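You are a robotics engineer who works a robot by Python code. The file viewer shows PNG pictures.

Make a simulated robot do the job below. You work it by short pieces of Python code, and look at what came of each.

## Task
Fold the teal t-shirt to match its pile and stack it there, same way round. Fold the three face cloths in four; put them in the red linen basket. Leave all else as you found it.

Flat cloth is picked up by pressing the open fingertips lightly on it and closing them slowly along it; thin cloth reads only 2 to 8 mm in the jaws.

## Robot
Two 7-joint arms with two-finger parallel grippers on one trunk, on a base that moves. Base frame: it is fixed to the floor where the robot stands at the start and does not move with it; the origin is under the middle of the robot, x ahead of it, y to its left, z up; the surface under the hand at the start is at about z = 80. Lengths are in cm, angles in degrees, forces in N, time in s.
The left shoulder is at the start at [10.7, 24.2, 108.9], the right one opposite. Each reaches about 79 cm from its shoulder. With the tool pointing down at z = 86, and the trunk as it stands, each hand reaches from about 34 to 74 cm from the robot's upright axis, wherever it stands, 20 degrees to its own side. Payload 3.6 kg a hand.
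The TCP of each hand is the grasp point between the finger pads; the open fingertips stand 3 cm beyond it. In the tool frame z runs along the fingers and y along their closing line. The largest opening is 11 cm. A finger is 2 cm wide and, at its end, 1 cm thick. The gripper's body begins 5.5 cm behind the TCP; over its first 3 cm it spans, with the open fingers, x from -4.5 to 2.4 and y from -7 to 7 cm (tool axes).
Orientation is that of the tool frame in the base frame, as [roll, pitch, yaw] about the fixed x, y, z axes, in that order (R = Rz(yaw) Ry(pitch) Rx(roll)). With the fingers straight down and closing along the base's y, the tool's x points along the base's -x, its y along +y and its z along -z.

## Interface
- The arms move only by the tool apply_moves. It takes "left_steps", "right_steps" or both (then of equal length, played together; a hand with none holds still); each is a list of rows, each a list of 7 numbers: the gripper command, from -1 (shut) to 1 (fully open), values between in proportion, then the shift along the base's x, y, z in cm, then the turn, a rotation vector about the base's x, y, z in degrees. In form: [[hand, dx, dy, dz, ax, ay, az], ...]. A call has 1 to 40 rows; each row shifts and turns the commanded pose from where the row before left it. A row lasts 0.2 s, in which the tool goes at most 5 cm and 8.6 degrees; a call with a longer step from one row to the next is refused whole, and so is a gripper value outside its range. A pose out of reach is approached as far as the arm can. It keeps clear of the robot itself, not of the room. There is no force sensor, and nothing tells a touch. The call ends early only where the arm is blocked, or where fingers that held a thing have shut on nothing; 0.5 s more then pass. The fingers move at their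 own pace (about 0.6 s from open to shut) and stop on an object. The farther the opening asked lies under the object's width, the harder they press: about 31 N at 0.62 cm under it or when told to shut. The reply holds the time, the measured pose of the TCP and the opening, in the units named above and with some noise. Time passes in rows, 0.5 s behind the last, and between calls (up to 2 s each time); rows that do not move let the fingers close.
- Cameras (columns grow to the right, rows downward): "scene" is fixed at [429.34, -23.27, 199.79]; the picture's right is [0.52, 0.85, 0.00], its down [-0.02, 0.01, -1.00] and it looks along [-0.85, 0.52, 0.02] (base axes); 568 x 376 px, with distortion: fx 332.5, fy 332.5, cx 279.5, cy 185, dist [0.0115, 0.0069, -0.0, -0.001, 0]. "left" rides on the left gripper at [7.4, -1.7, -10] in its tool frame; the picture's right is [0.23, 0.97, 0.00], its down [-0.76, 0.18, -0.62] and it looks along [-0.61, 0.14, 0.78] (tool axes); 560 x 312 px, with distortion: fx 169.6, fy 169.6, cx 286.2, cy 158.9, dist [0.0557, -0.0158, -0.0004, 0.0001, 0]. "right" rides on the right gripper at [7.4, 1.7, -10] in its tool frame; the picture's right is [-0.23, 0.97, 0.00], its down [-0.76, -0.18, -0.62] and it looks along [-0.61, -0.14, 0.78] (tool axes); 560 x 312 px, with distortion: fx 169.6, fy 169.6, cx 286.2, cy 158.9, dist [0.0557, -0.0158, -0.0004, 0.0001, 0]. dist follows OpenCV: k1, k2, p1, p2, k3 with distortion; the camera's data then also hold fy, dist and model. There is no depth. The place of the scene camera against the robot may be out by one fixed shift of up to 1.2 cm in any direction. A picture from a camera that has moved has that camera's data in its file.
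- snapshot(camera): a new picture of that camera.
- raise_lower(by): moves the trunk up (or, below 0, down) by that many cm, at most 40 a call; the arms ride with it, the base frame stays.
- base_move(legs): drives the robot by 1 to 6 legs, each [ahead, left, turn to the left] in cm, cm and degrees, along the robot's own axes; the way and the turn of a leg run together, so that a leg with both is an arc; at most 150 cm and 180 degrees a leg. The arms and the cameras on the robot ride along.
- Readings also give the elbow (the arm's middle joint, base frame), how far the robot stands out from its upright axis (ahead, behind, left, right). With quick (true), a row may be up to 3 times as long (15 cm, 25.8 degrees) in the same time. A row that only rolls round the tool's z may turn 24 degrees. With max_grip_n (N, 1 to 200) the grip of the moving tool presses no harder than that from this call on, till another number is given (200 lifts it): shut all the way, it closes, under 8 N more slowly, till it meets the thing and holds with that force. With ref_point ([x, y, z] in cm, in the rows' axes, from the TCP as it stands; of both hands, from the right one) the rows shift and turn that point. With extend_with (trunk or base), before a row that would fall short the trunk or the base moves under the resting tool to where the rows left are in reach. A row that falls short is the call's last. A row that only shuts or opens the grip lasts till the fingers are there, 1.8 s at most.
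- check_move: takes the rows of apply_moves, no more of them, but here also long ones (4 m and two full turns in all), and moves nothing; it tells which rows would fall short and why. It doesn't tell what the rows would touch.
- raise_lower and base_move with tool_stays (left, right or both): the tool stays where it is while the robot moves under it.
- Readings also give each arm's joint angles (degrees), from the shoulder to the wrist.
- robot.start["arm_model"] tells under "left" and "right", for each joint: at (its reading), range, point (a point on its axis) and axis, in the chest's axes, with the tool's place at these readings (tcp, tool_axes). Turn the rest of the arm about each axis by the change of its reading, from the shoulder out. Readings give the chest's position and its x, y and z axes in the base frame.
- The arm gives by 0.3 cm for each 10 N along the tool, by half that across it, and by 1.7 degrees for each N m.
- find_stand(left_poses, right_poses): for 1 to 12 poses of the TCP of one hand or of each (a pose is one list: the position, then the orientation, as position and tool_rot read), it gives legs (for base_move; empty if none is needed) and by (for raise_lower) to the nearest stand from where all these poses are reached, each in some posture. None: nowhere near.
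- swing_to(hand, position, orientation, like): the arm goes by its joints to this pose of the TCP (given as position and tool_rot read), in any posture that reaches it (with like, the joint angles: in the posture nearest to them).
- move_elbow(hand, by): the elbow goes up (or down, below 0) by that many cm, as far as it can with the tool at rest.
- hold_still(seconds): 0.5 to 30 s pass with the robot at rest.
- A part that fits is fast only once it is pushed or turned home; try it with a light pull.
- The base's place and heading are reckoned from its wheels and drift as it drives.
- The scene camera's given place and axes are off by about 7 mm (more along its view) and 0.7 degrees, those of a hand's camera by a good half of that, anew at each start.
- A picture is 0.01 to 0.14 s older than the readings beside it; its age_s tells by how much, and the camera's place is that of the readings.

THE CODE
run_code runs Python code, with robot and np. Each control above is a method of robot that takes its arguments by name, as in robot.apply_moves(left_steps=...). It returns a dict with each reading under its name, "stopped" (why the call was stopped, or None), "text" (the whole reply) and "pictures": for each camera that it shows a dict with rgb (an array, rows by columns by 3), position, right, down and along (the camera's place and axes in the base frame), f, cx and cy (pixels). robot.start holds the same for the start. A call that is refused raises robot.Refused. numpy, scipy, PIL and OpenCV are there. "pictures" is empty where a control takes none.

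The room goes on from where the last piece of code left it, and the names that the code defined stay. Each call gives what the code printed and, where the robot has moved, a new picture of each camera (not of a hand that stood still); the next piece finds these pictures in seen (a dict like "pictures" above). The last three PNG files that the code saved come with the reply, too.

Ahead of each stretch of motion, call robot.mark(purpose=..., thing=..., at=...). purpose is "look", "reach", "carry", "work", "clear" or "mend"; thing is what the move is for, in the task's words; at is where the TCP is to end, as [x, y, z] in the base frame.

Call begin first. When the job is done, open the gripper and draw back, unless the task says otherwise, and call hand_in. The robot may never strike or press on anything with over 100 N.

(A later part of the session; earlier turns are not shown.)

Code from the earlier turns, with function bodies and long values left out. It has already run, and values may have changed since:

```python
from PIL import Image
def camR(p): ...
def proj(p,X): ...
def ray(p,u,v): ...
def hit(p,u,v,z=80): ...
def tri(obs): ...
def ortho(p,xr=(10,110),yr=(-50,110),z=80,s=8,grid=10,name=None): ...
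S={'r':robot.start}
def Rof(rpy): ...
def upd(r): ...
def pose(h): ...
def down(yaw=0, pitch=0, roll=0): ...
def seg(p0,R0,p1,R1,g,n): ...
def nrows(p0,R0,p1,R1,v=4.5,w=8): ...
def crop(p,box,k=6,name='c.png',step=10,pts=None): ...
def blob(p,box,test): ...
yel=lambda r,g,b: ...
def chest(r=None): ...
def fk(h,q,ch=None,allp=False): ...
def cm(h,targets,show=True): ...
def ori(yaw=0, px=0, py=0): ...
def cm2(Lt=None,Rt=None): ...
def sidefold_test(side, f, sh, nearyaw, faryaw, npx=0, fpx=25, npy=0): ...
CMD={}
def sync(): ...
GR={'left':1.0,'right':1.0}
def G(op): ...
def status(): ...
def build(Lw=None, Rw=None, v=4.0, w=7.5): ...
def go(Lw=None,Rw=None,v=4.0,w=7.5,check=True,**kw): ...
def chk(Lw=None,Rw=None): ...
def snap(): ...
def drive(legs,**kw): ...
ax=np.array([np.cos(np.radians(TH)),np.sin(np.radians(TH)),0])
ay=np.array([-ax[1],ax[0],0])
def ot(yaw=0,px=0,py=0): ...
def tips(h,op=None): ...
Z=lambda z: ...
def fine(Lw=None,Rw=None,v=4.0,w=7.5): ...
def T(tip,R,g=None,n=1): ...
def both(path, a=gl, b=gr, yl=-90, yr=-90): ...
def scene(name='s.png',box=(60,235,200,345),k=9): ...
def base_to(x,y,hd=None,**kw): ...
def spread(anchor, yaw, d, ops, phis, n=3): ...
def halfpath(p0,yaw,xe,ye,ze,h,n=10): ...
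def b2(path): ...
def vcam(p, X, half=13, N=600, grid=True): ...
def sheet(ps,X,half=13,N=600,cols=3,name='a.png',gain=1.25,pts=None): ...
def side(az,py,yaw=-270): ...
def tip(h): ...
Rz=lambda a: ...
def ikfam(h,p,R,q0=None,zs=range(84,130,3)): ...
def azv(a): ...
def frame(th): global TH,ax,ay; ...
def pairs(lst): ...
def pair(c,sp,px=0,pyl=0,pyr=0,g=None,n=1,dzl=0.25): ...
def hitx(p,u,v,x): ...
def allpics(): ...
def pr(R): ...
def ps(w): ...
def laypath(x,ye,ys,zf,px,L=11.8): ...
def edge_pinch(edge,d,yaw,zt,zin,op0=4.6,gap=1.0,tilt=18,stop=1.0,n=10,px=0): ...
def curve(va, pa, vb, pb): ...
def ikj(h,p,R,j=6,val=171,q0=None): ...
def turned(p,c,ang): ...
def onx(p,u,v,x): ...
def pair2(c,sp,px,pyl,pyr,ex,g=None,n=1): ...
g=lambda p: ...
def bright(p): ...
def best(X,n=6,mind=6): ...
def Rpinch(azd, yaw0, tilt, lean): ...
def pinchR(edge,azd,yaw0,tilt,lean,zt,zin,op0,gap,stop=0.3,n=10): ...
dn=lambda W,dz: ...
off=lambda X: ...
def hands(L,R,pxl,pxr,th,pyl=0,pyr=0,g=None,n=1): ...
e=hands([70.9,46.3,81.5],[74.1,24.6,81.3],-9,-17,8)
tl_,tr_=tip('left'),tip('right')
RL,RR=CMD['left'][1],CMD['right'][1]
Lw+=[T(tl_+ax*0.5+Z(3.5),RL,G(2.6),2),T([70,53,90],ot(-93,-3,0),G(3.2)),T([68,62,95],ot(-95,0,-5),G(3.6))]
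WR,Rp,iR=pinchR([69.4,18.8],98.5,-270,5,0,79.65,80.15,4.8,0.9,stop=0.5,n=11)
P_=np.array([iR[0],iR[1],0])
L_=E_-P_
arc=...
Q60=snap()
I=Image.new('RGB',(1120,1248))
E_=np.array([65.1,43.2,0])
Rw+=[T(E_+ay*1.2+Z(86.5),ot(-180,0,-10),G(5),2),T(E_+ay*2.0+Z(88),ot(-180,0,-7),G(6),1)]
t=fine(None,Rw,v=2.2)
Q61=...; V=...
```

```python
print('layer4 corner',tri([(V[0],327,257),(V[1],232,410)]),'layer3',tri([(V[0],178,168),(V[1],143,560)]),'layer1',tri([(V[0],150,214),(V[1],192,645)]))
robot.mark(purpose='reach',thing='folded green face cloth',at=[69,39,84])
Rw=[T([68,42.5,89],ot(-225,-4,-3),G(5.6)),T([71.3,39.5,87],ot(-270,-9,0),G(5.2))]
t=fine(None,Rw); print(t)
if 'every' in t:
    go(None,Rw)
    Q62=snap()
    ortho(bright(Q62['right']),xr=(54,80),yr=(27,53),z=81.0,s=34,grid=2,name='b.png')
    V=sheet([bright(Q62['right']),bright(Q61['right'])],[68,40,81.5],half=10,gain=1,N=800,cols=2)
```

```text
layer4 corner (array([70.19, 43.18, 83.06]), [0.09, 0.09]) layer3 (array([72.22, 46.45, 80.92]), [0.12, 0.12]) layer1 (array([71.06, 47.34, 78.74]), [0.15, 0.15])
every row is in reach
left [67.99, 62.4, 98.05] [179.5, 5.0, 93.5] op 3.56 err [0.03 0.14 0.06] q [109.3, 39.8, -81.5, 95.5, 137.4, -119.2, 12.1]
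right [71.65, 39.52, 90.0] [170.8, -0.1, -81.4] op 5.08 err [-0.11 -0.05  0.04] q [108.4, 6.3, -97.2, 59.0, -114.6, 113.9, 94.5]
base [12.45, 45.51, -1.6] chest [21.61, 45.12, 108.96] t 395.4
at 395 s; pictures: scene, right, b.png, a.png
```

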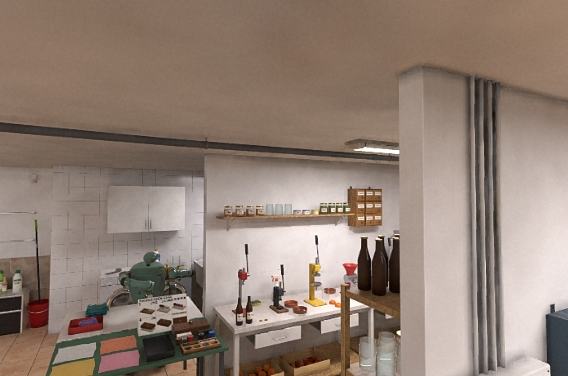

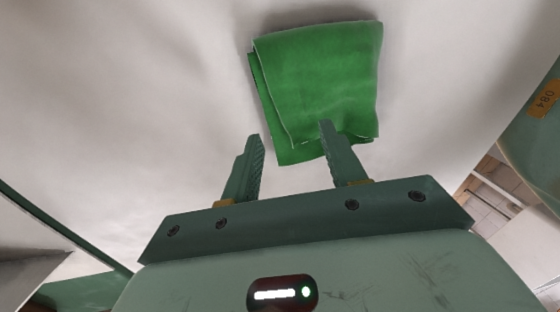

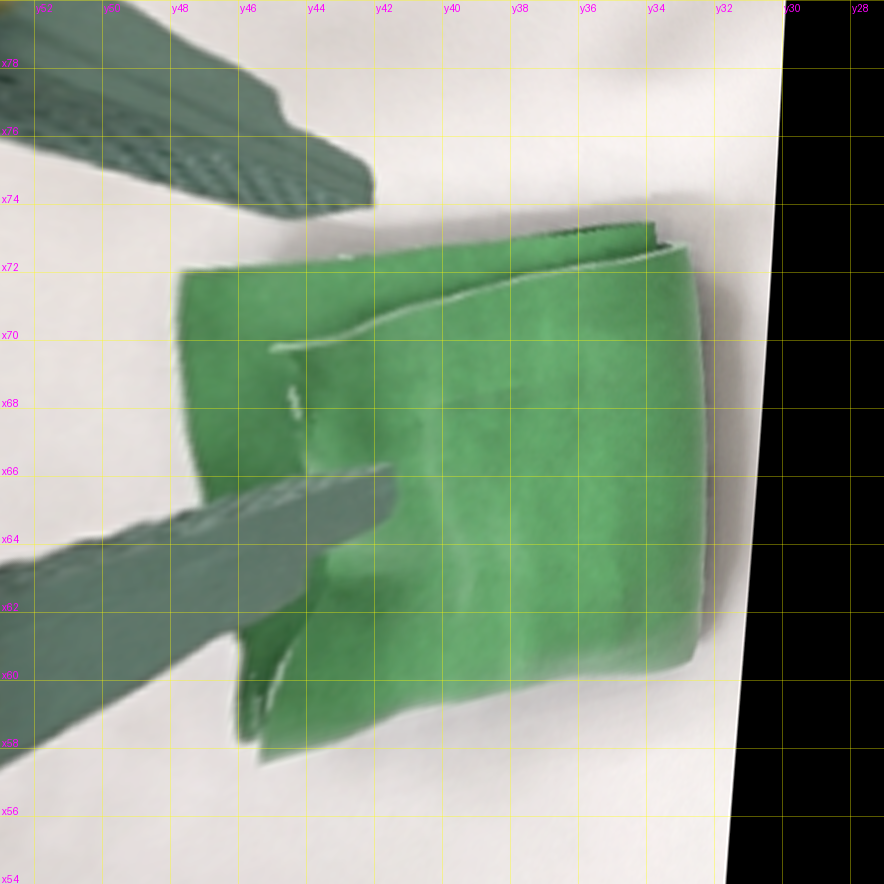

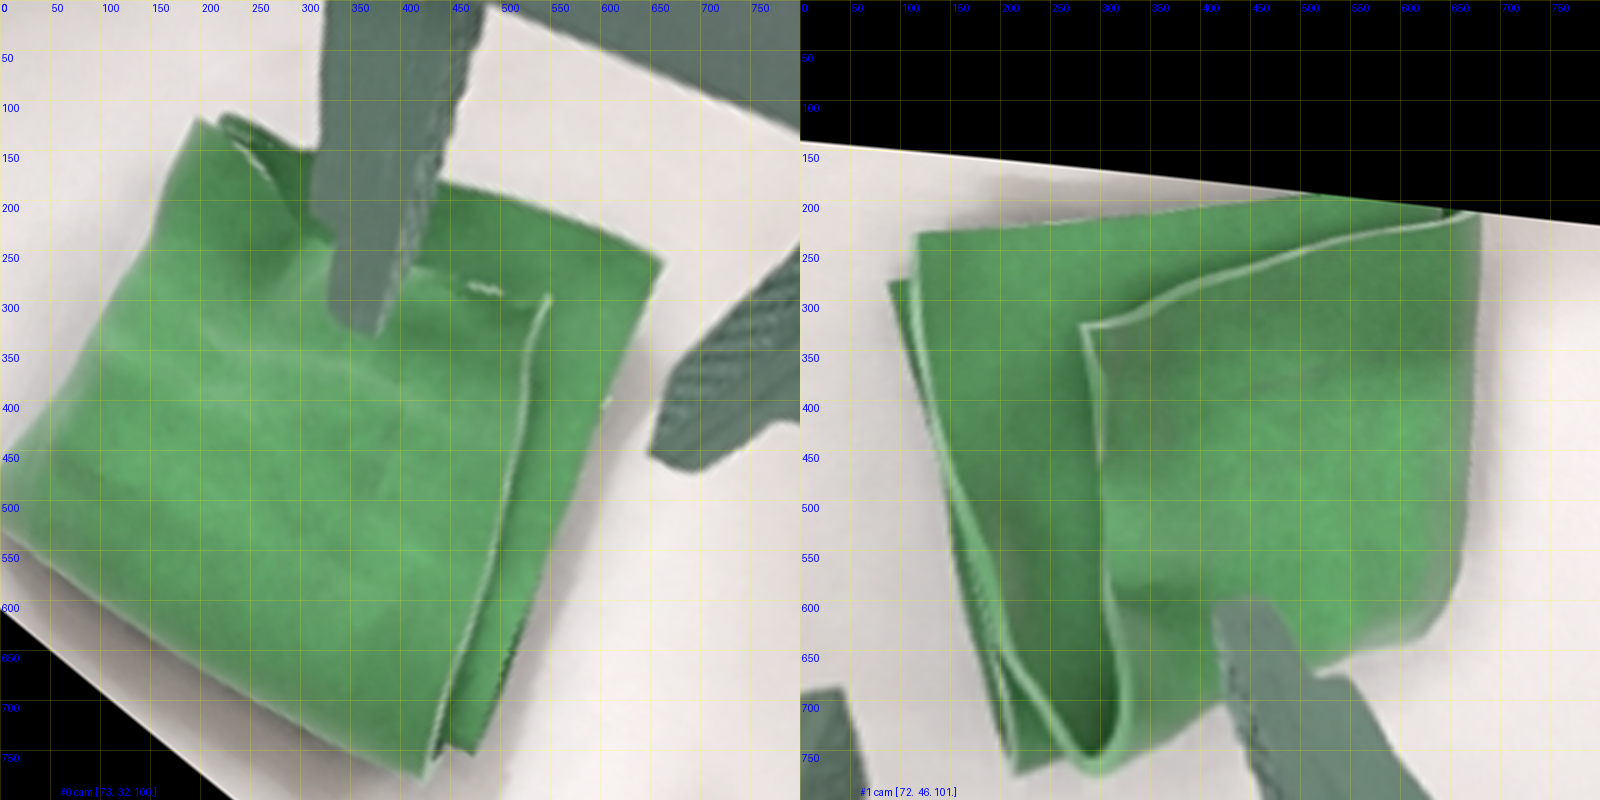

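```python
WR,Rp,iR=pinchR([73.15,39.7],186.5,-450,9.5,0,79.65,80.8,5.3,0.9,stop=1.0,n=12)
print(Rp.apply([1,0,0]),Rp.apply([0,0,1]),iR,[np.round(w[0]+w[1].apply([0,0,3]),2) for w in (WR[0],WR[-1])])
t=fine(None,[WR[0],WR[-1]]); print(t)
if 'every' in t:
    try: go(None,[(WR[0][0],Rp,WR[0][2],4)]+WR[1:]+[(WR[-1][0],Rp,-1,2)])
    except RuntimeError as ex: print(ex); GR['right']=G(S['r']['right_opening'])
    Q63=snap()
    crop(bright(Q63['right']),(210,10,430,205),k=6,name='c.png',step=500)
    V=sheet([bright(Q63['left'])],[67,40,82],half=10,gain=1,N=700,cols=1)
```

```text
[ 0.11 -0.99 -0.  ] [-0.16 -0.02 -0.99] [68.85 39.21  0.  ] [array([71.45, 39.51, 80.36]), array([69.34, 39.27, 80.72])]
every row is in reach
left [67.9, 62.36, 98.07] [179.5, 5.0, 93.5] op 3.56 err [-0.06  0.1   0.08] q [109.3, 39.9, -81.5, 95.5, 137.3, -119.1, 12.1]
right [69.63, 39.22, 84.08] [170.3, -0.1, -83.7] op 1.15 err [-0.2 -0.1  0.4] q [101.6, 9.2, -96.9, 65.3, -116.6, 107.8, 103.5]
base [12.45, 45.51, -1.6] chest [21.52, 45.1, 108.98] t 399.2
at 399 s; pictures: scene, right, c.png, a.png
```

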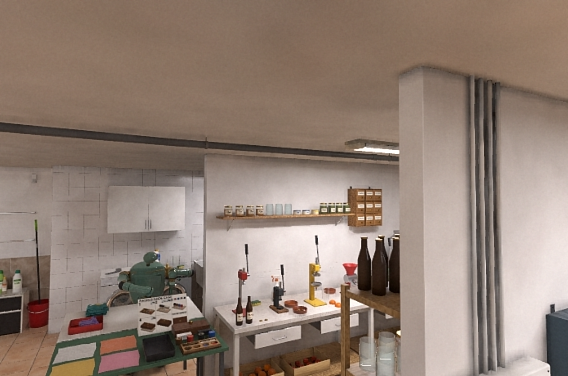

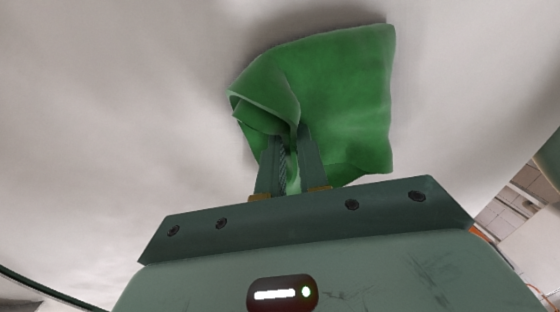

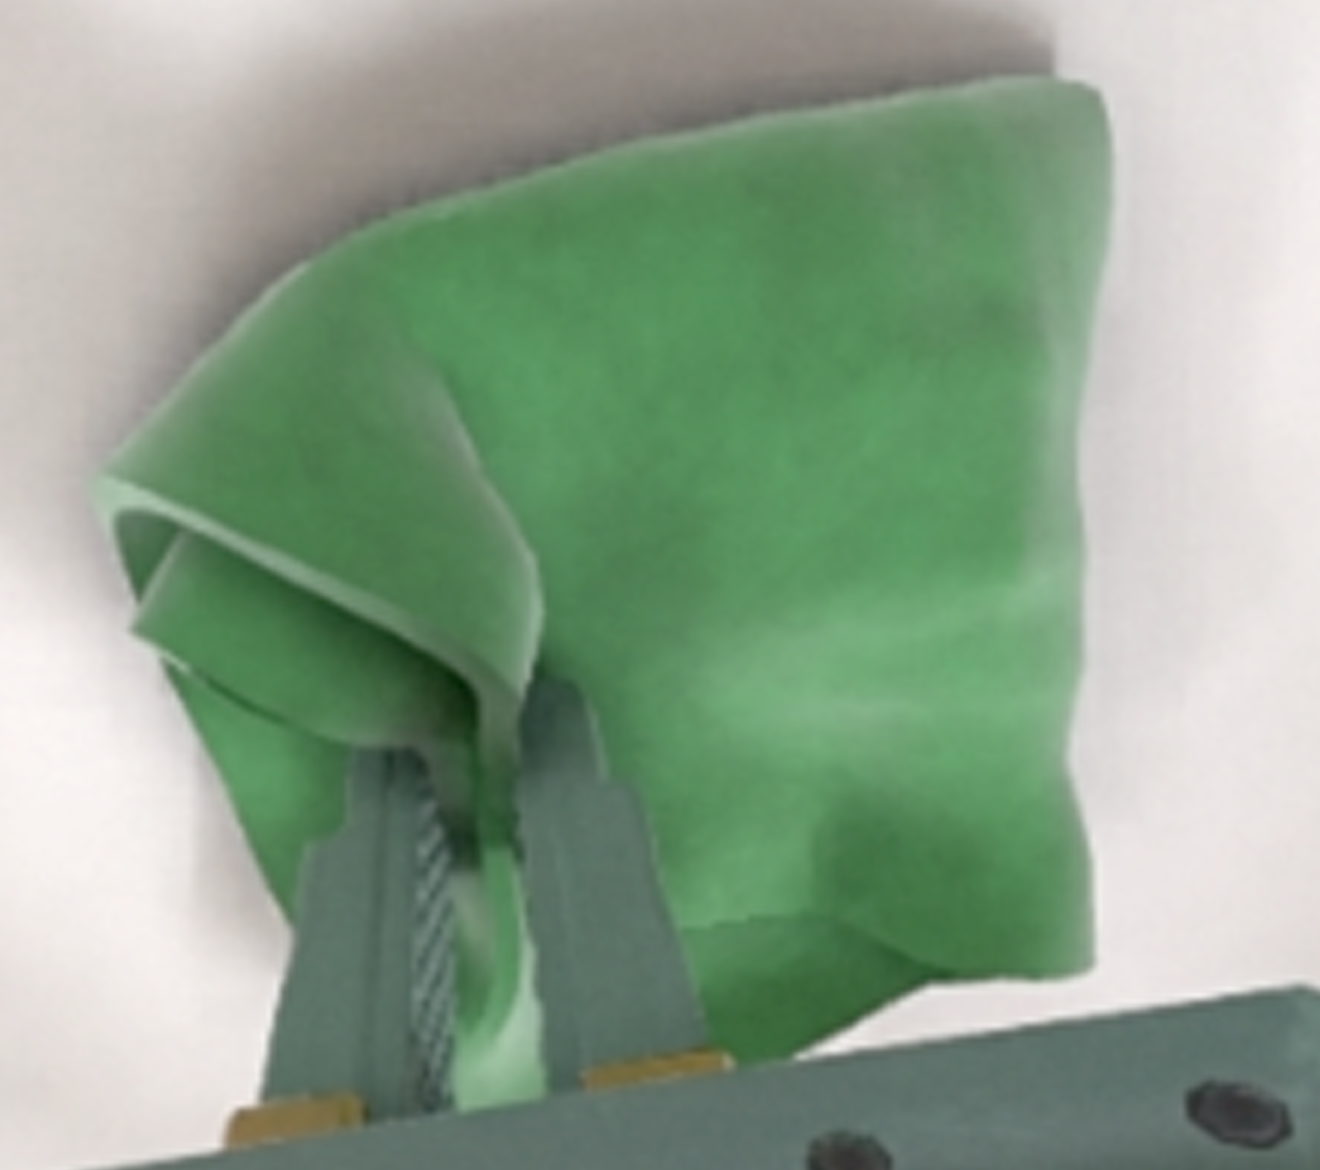

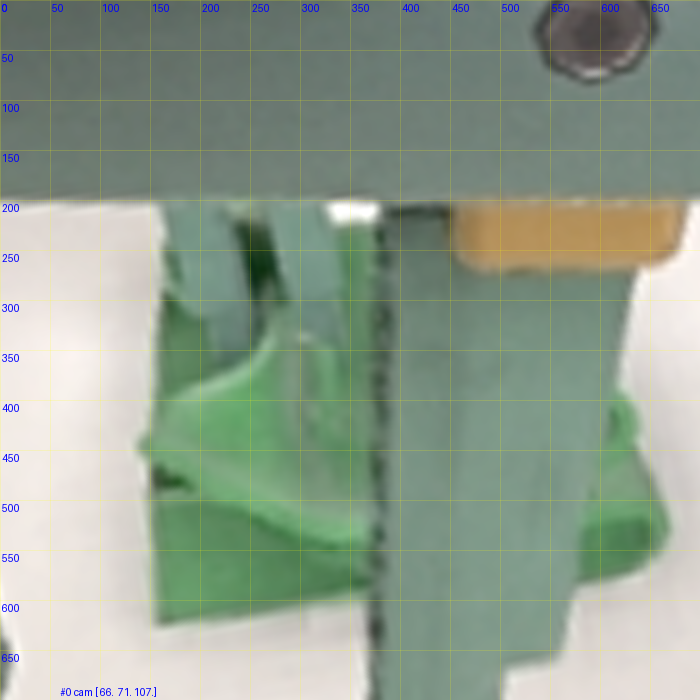

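```python
import inspect
status()
```

```text
left [67.9, 62.36, 98.07] [179.5, 5.0, 93.5] op 3.56 err [-0.06  0.1   0.08] q [109.3, 39.9, -81.5, 95.5, 137.3, -119.1, 12.1]
right [69.63, 39.22, 84.08] [170.3, -0.1, -83.7] op 1.15 err [-0.2 -0.1  0.4] q [101.6, 9.2, -96.9, 65.3, -116.6, 107.8, 103.5]
base [12.45, 45.51, -1.6] chest [21.52, 45.1, 108.98] t 399.2
at 399 s; pictures: none, as the robot has not moved
```

```python
Q=snap()
g(Q['right']).save('a.png'); g(Q['left']).save('b.png')
V=sheet([Q['right'],Q['left']],[68,40,81],half=22,N=750,cols=2,name='c.png',gain=1.4)
```

```text
at 399 s; pictures: a.png, b.png, c.png
```

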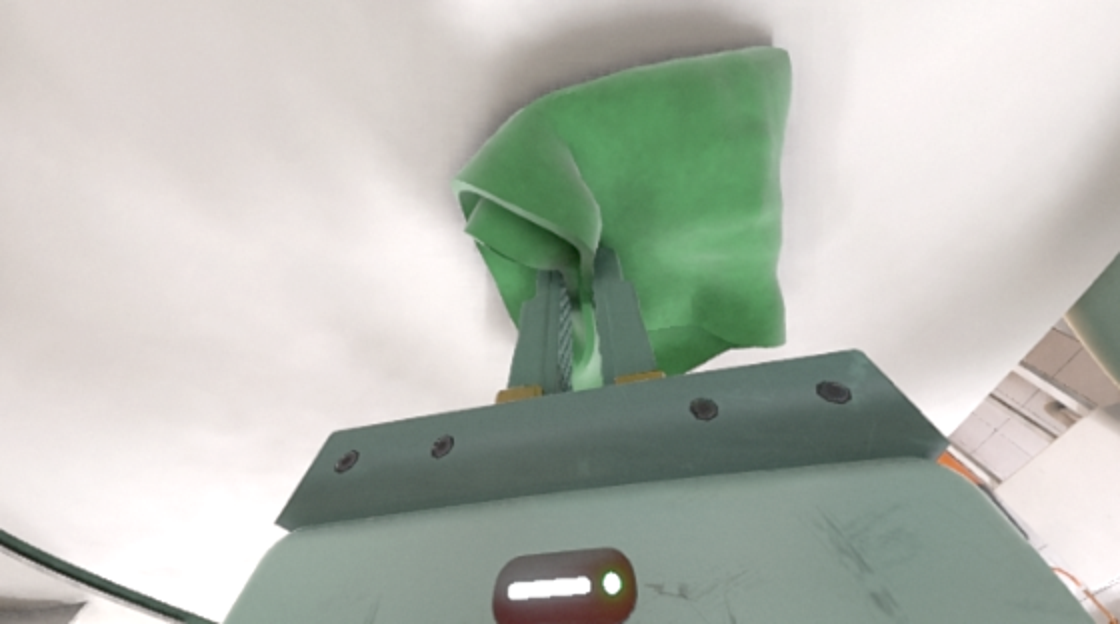

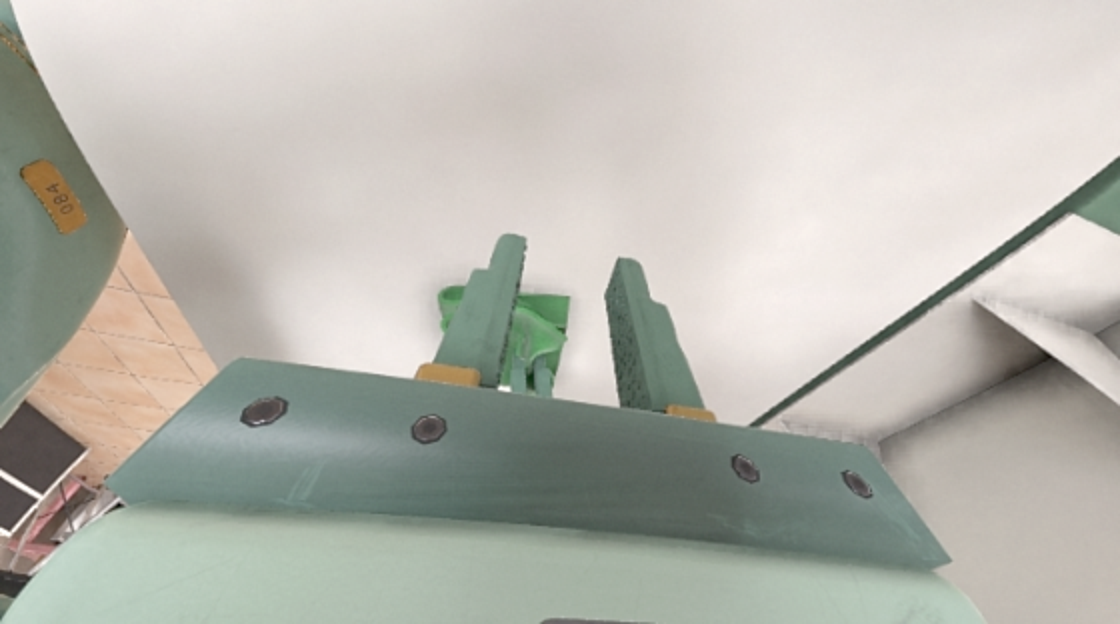

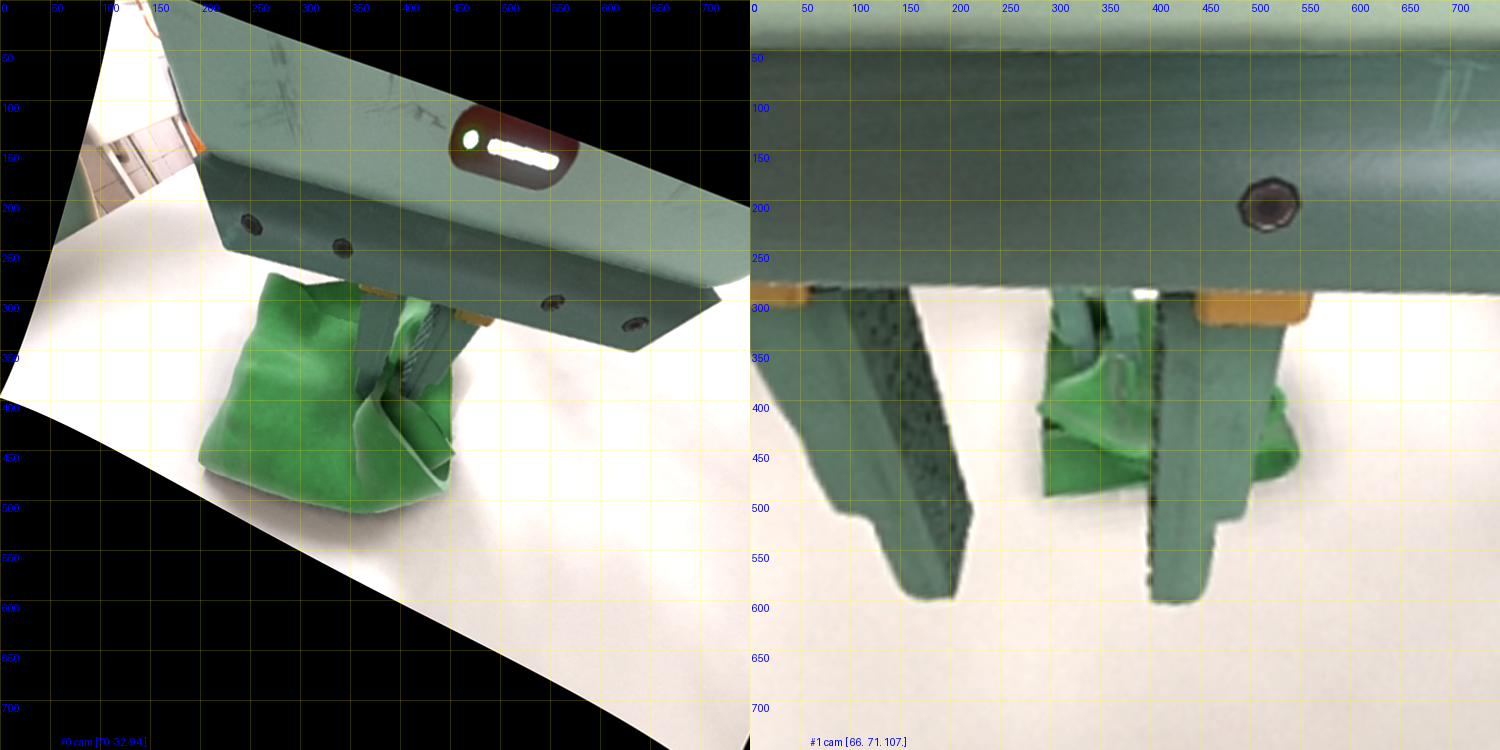

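```python
def big(p,box,k,name,gam=0.6,gain=330):
    u0,v0,u1,v1=box
    im=np.clip((p['rgb'][v0:v1,u0:u1]/255.)**gam*gain,0,255).astype(np.uint8)
    Image.fromarray(im).resize(((u1-u0)*k,(v1-v0)*k),Image.BICUBIC).save(name)
big(Q['right'],(210,40,400,210),6,'a.png')
big(Q['left'],(210,130,300,210),11,'b.png')
ortho(Q['right'],(54,80),(26,54),80.3,30,2,'c.png')
```

```text
at 399 s; pictures: a.png, b.png, c.png
```

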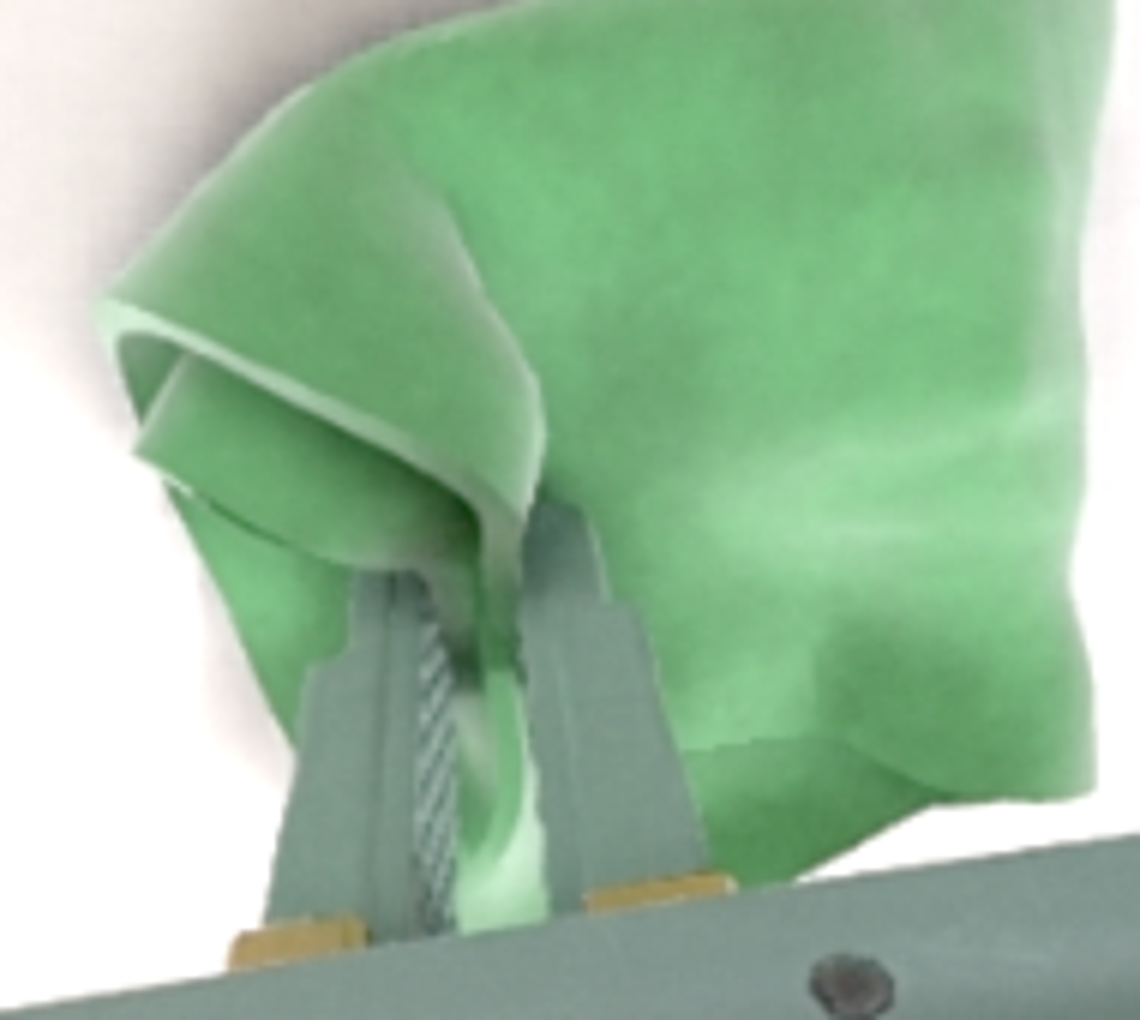

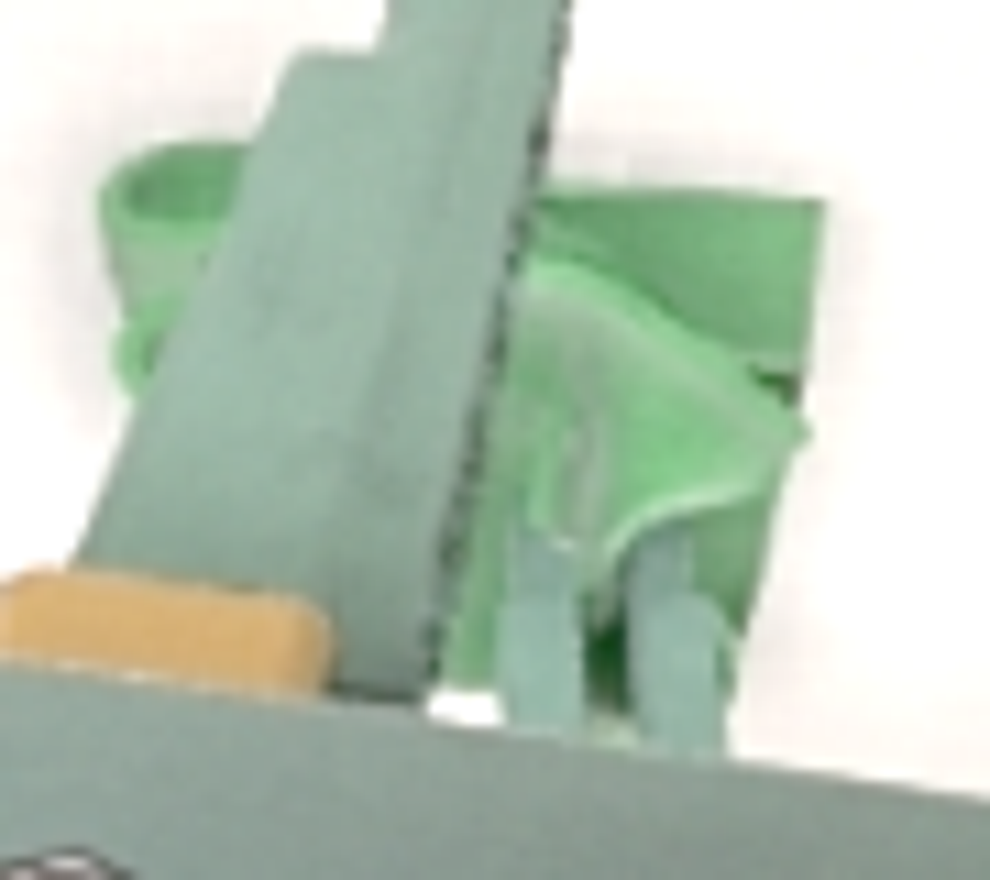

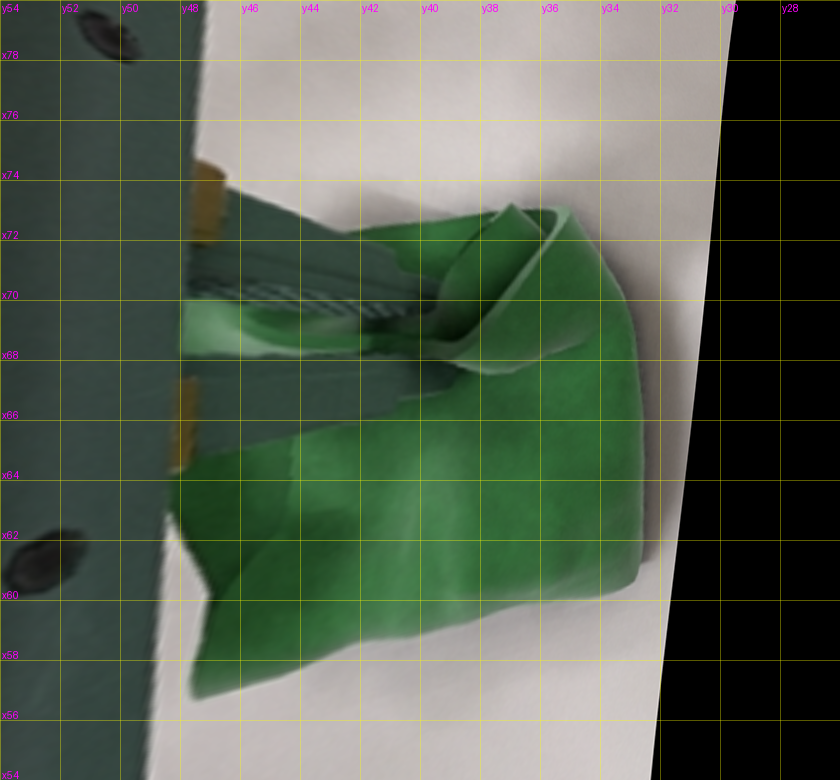

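```python
d_=np.array([np.cos(np.radians(186.5)),np.sin(np.radians(186.5)),0])
INN=np.array([68.80,39.2,0])
def pz(o,t,zi,gop=None,P=None,n=1):
    R=Rpinch(186.5,-450,t,0); e=R.apply([0,1,0]); e=e*np.sign(e@d_)
    P=INN if P is None else P
    return T(P+Z(zi)-e*o/2,R,G(o if gop is None else gop),n)
W=[pz(o,t,z) for o,t,z in [(1.3,9.5,81.05),(2.0,9.5,81.15),(2.8,9.5,81.2),(3.6,9.5,81.2),(4.4,9.5,81.2),(5.0,10,81.2),(5.4,12,81.15),(5.4,13.8,81.08)]]
print(fine(None,W))
robot.mark(purpose='mend',thing='green face cloth',at=[float(x) for x in W[-1][0]])
r=go(None,W)
def fz(h='right'):
    p,R=pose(h); o=S['r'][h+'_opening']; e=R.apply([0,1,0]); e=e*np.sign(e@d_); c=p+R.apply([0,0,3])
    print('inner',np.round(c+e*o/2,2),'outer pad',np.round(c-e*o/2,2),'outer heel',np.round(c-e*(o/2+0.9),2))
fz()
Q=snap()
big(Q['right'],(190,30,420,210),5,'a.png')
big(Q['left'],(210,130,300,210),11,'b.png')
ortho(Q['right'],(54,80),(26,54),80.3,30,2,'c.png')
```

```text
every row is in reach
left [67.95, 62.37, 98.05] [179.5, 5.0, 93.5] op 3.56 err [-0.01  0.11  0.06] q [109.3, 39.9, -81.5, 95.5, 137.4, -119.1, 12.1]
right [71.9, 39.48, 83.52] [166.2, 0.1, -83.4] op 5.44 err [-0.22 -0.1   0.17] q [101.4, 1.9, -99.5, 48.3, -113.8, 111.9, 91.2]
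base [12.45, 45.51, -1.6] chest [21.61, 45.13, 108.96] t 401.1
inner [68.56 39.1  81.26] outer pad [73.81 39.71 79.96] outer heel [74.68 39.81 79.74]
at 401 s; pictures: scene, right, a.png, b.png, c.png
```

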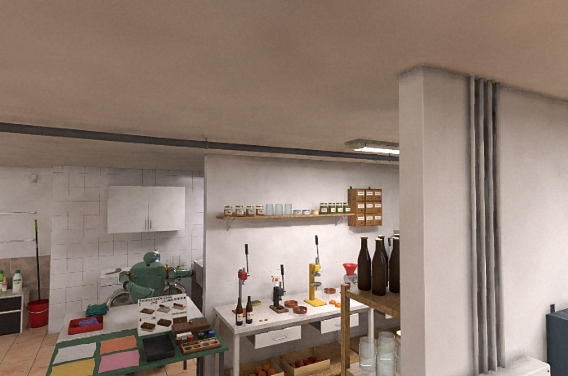

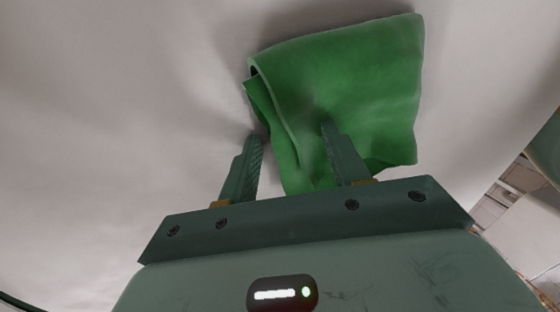

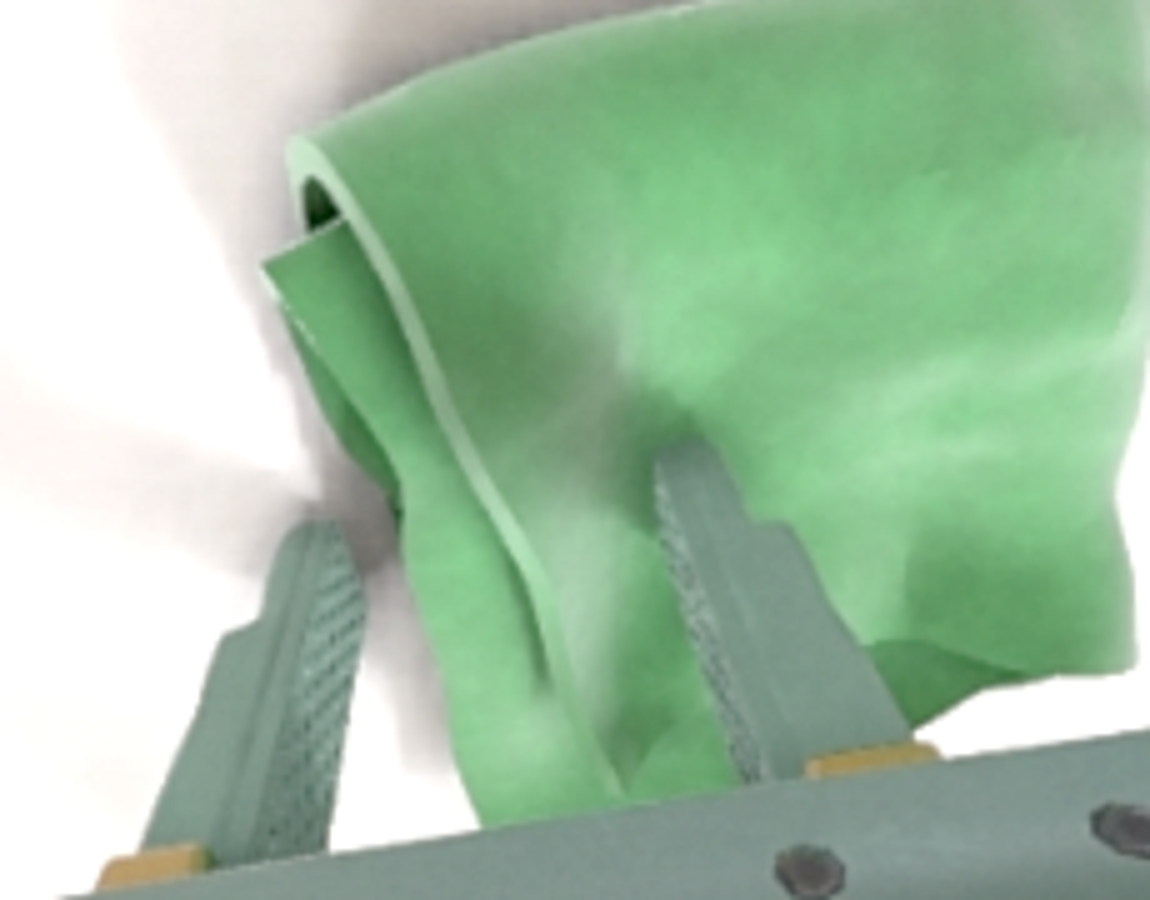

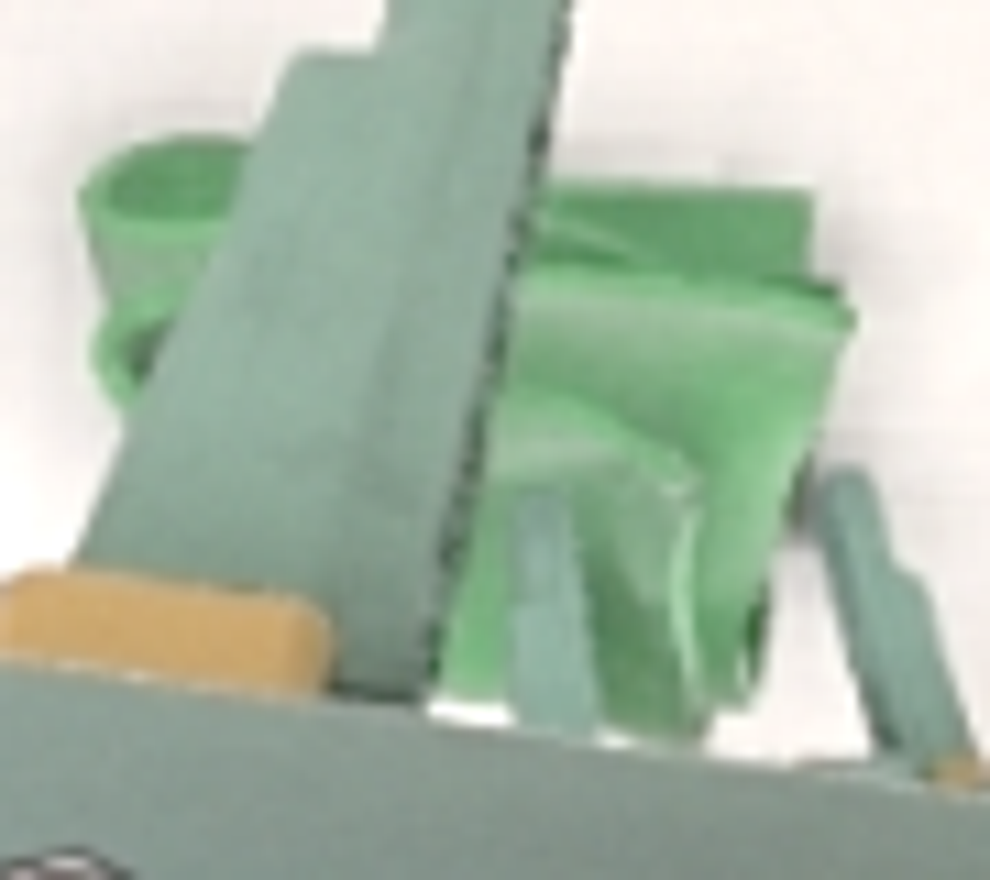

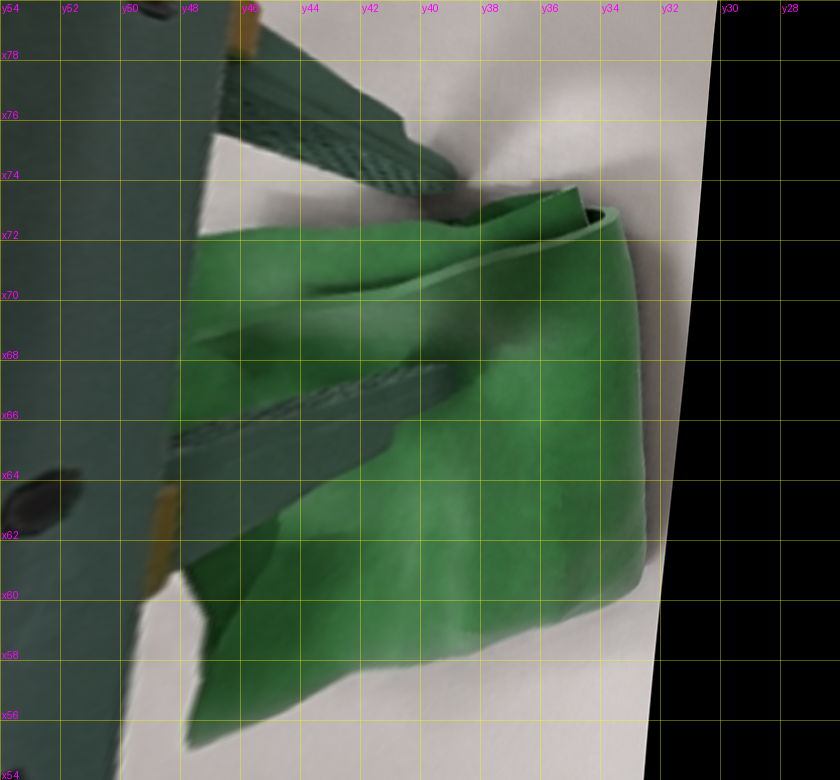

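```python
def sched(tmax):
    W=[]
    for o,df in [(5.0,1.48),(4.6,1.46),(4.2,1.44),(3.8,1.42),(3.4,1.40),(3.0,1.38),(2.6,1.34),(2.2,1.25),(1.8,1.1),(1.4,1.0),(1.0,0.9),(0.5,0.9),(0,0.9)]:
        oo=max(o,1.3); t=min(np.degrees(np.arcsin(df/(0.9+oo))),tmax)
        W.append(pz(oo,t,max(79.55+df,80.9),gop=o))
    return W
for tm in (16,18,20,23):
    print(tm,fine(None,sched(tm)))
```

```text
16 every row is in reach
18 every row is in reach
20 every row is in reach
23 every row is in reach
at 401 s; pictures: scene
```

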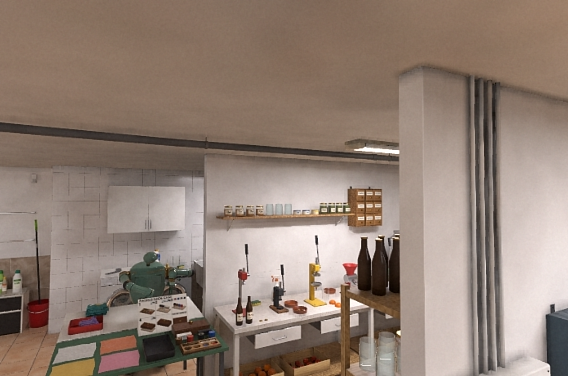

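```python
W=sched(21)
robot.mark(purpose='reach',thing='green face cloth',at=[float(x) for x in W[-1][0]])
r=go(None,W); fz()
Q=snap()
big(Q['right'],(190,30,420,210),5,'a.png')
big(Q['left'],(210,130,300,210),11,'b.png')
ortho(Q['right'],(54,80),(26,54),80.3,30,2,'c.png')
```

```text
left [67.92, 62.35, 98.06] [179.5, 5.0, 93.5] op 3.56 err [-0.04  0.09  0.07] q [109.3, 39.9, -81.5, 95.5, 137.3, -119.1, 12.1]
right [70.28, 39.28, 83.74] [158.6, 0.0, -83.4] op 1.12 err [-0.19 -0.11  0.27] q [101.6, -0.8, -102.6, 42.8, -111.2, 119.8, 83.9]
base [12.45, 45.51, -1.6] chest [21.57, 45.11, 108.97] t 404.7
inner [68.67 39.09 81.15] outer pad [69.71 39.21 80.74] outer heel [70.54 39.31 80.41]
at 405 s; pictures: scene, right, a.png, b.png, c.png
```

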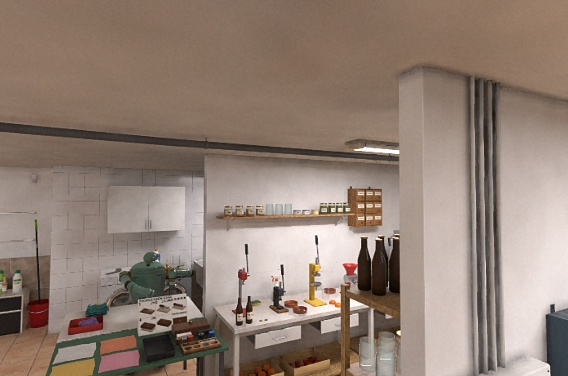

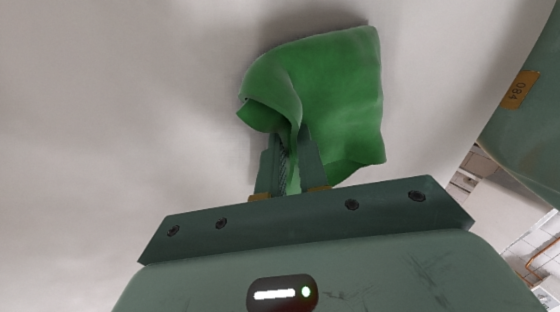

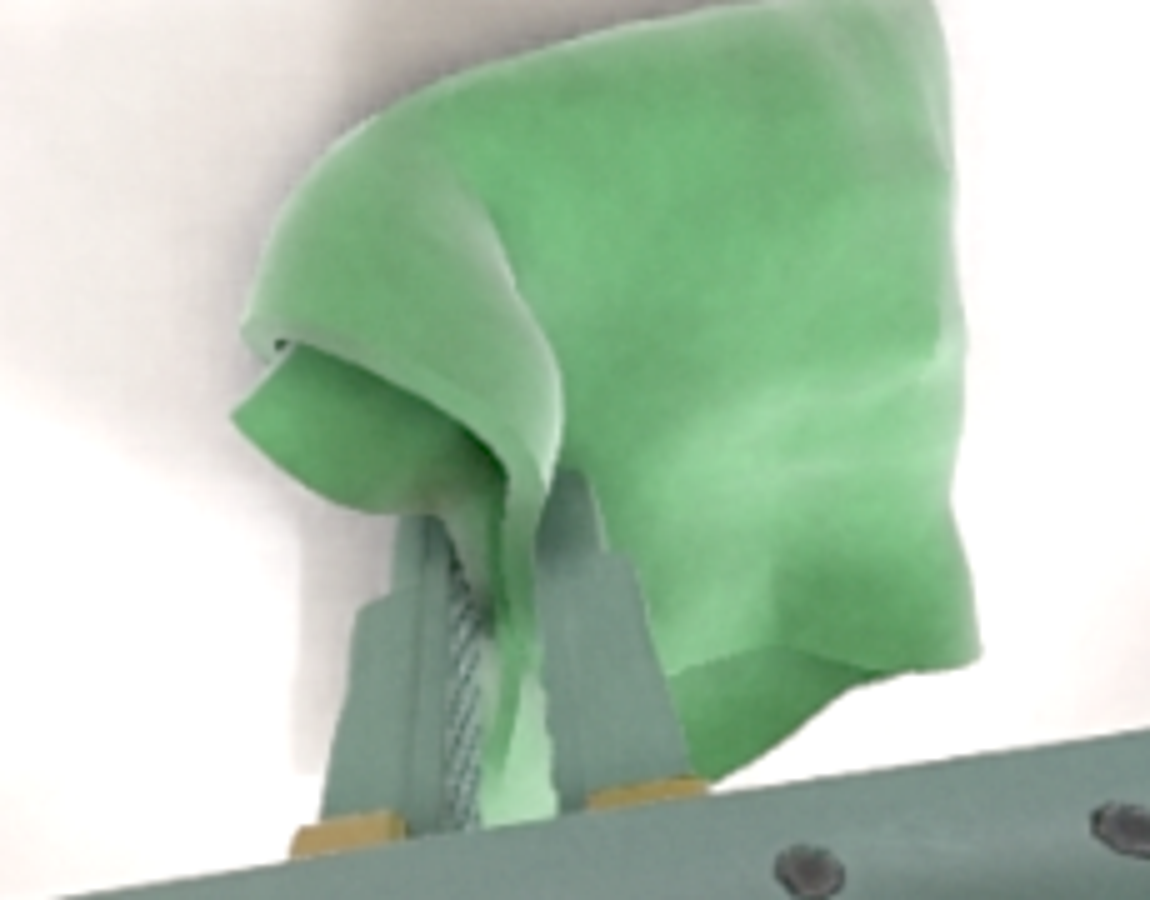

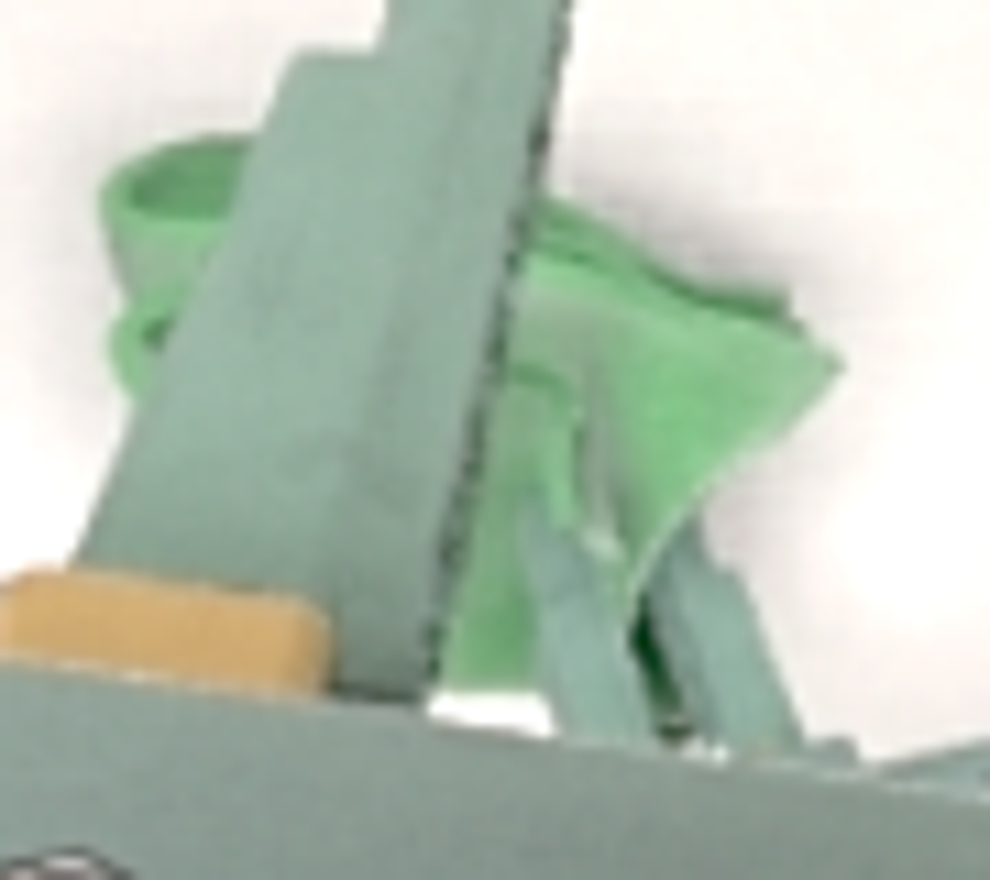

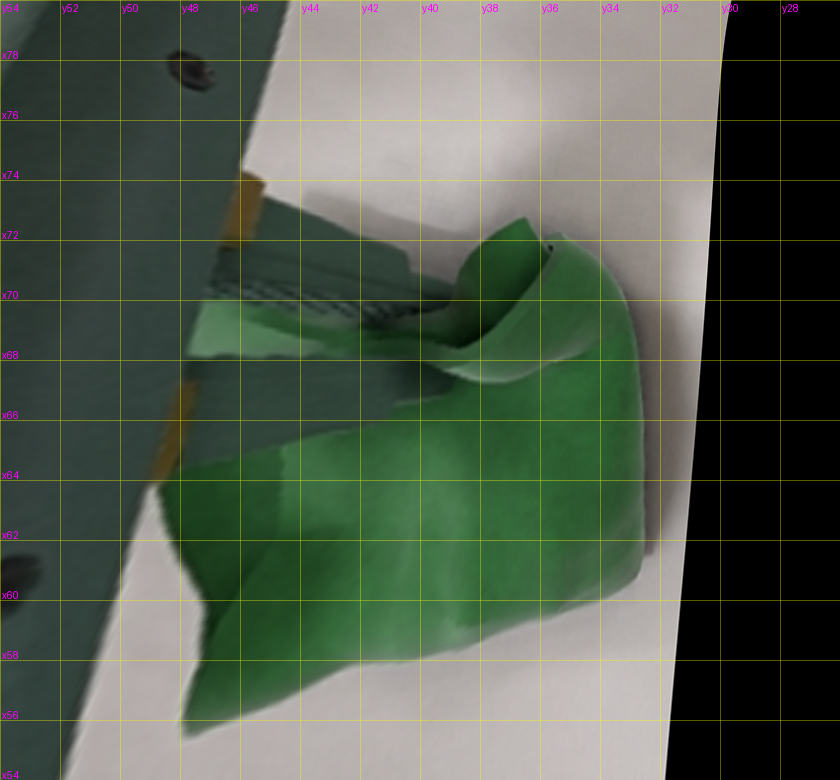

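```python
W=[T([68.6,39.2,83.0],Rpinch(186.5,-450,18,0),-1,2),T([67.0,39.0,87.0],Rpinch(186.5,-450,10,0),-1,2),T([65.5,38.8,92.5],Rpinch(186.5,-450,2,0),-1,2)]
print(fine(None,W))
robot.mark(purpose='carry',thing='green face cloth',at=[float(x) for x in W[-1][0]])
r=go(None,W)
Q=snap()
g(Q['right']).save('a.png'); g(Q['left']).save('b.png')
```

```text
every row is in reach
left [67.99, 62.37, 98.01] [179.6, 5.0, 93.5] op 3.56 err [0.03 0.11 0.02] q [109.3, 39.9, -81.5, 95.5, 137.4, -119.1, 12.1]
right [65.4, 38.76, 95.55] [177.9, 0.1, -83.6] op 1.08 err [-0.2  -0.05  0.05] q [113.5, 18.4, -91.4, 88.5, -116.7, 113.3, 115.1]
base [12.45, 45.51, -1.6] chest [21.65, 45.12, 108.95] t 406.4
at 406 s; pictures: scene, right, a.png, b.png
```

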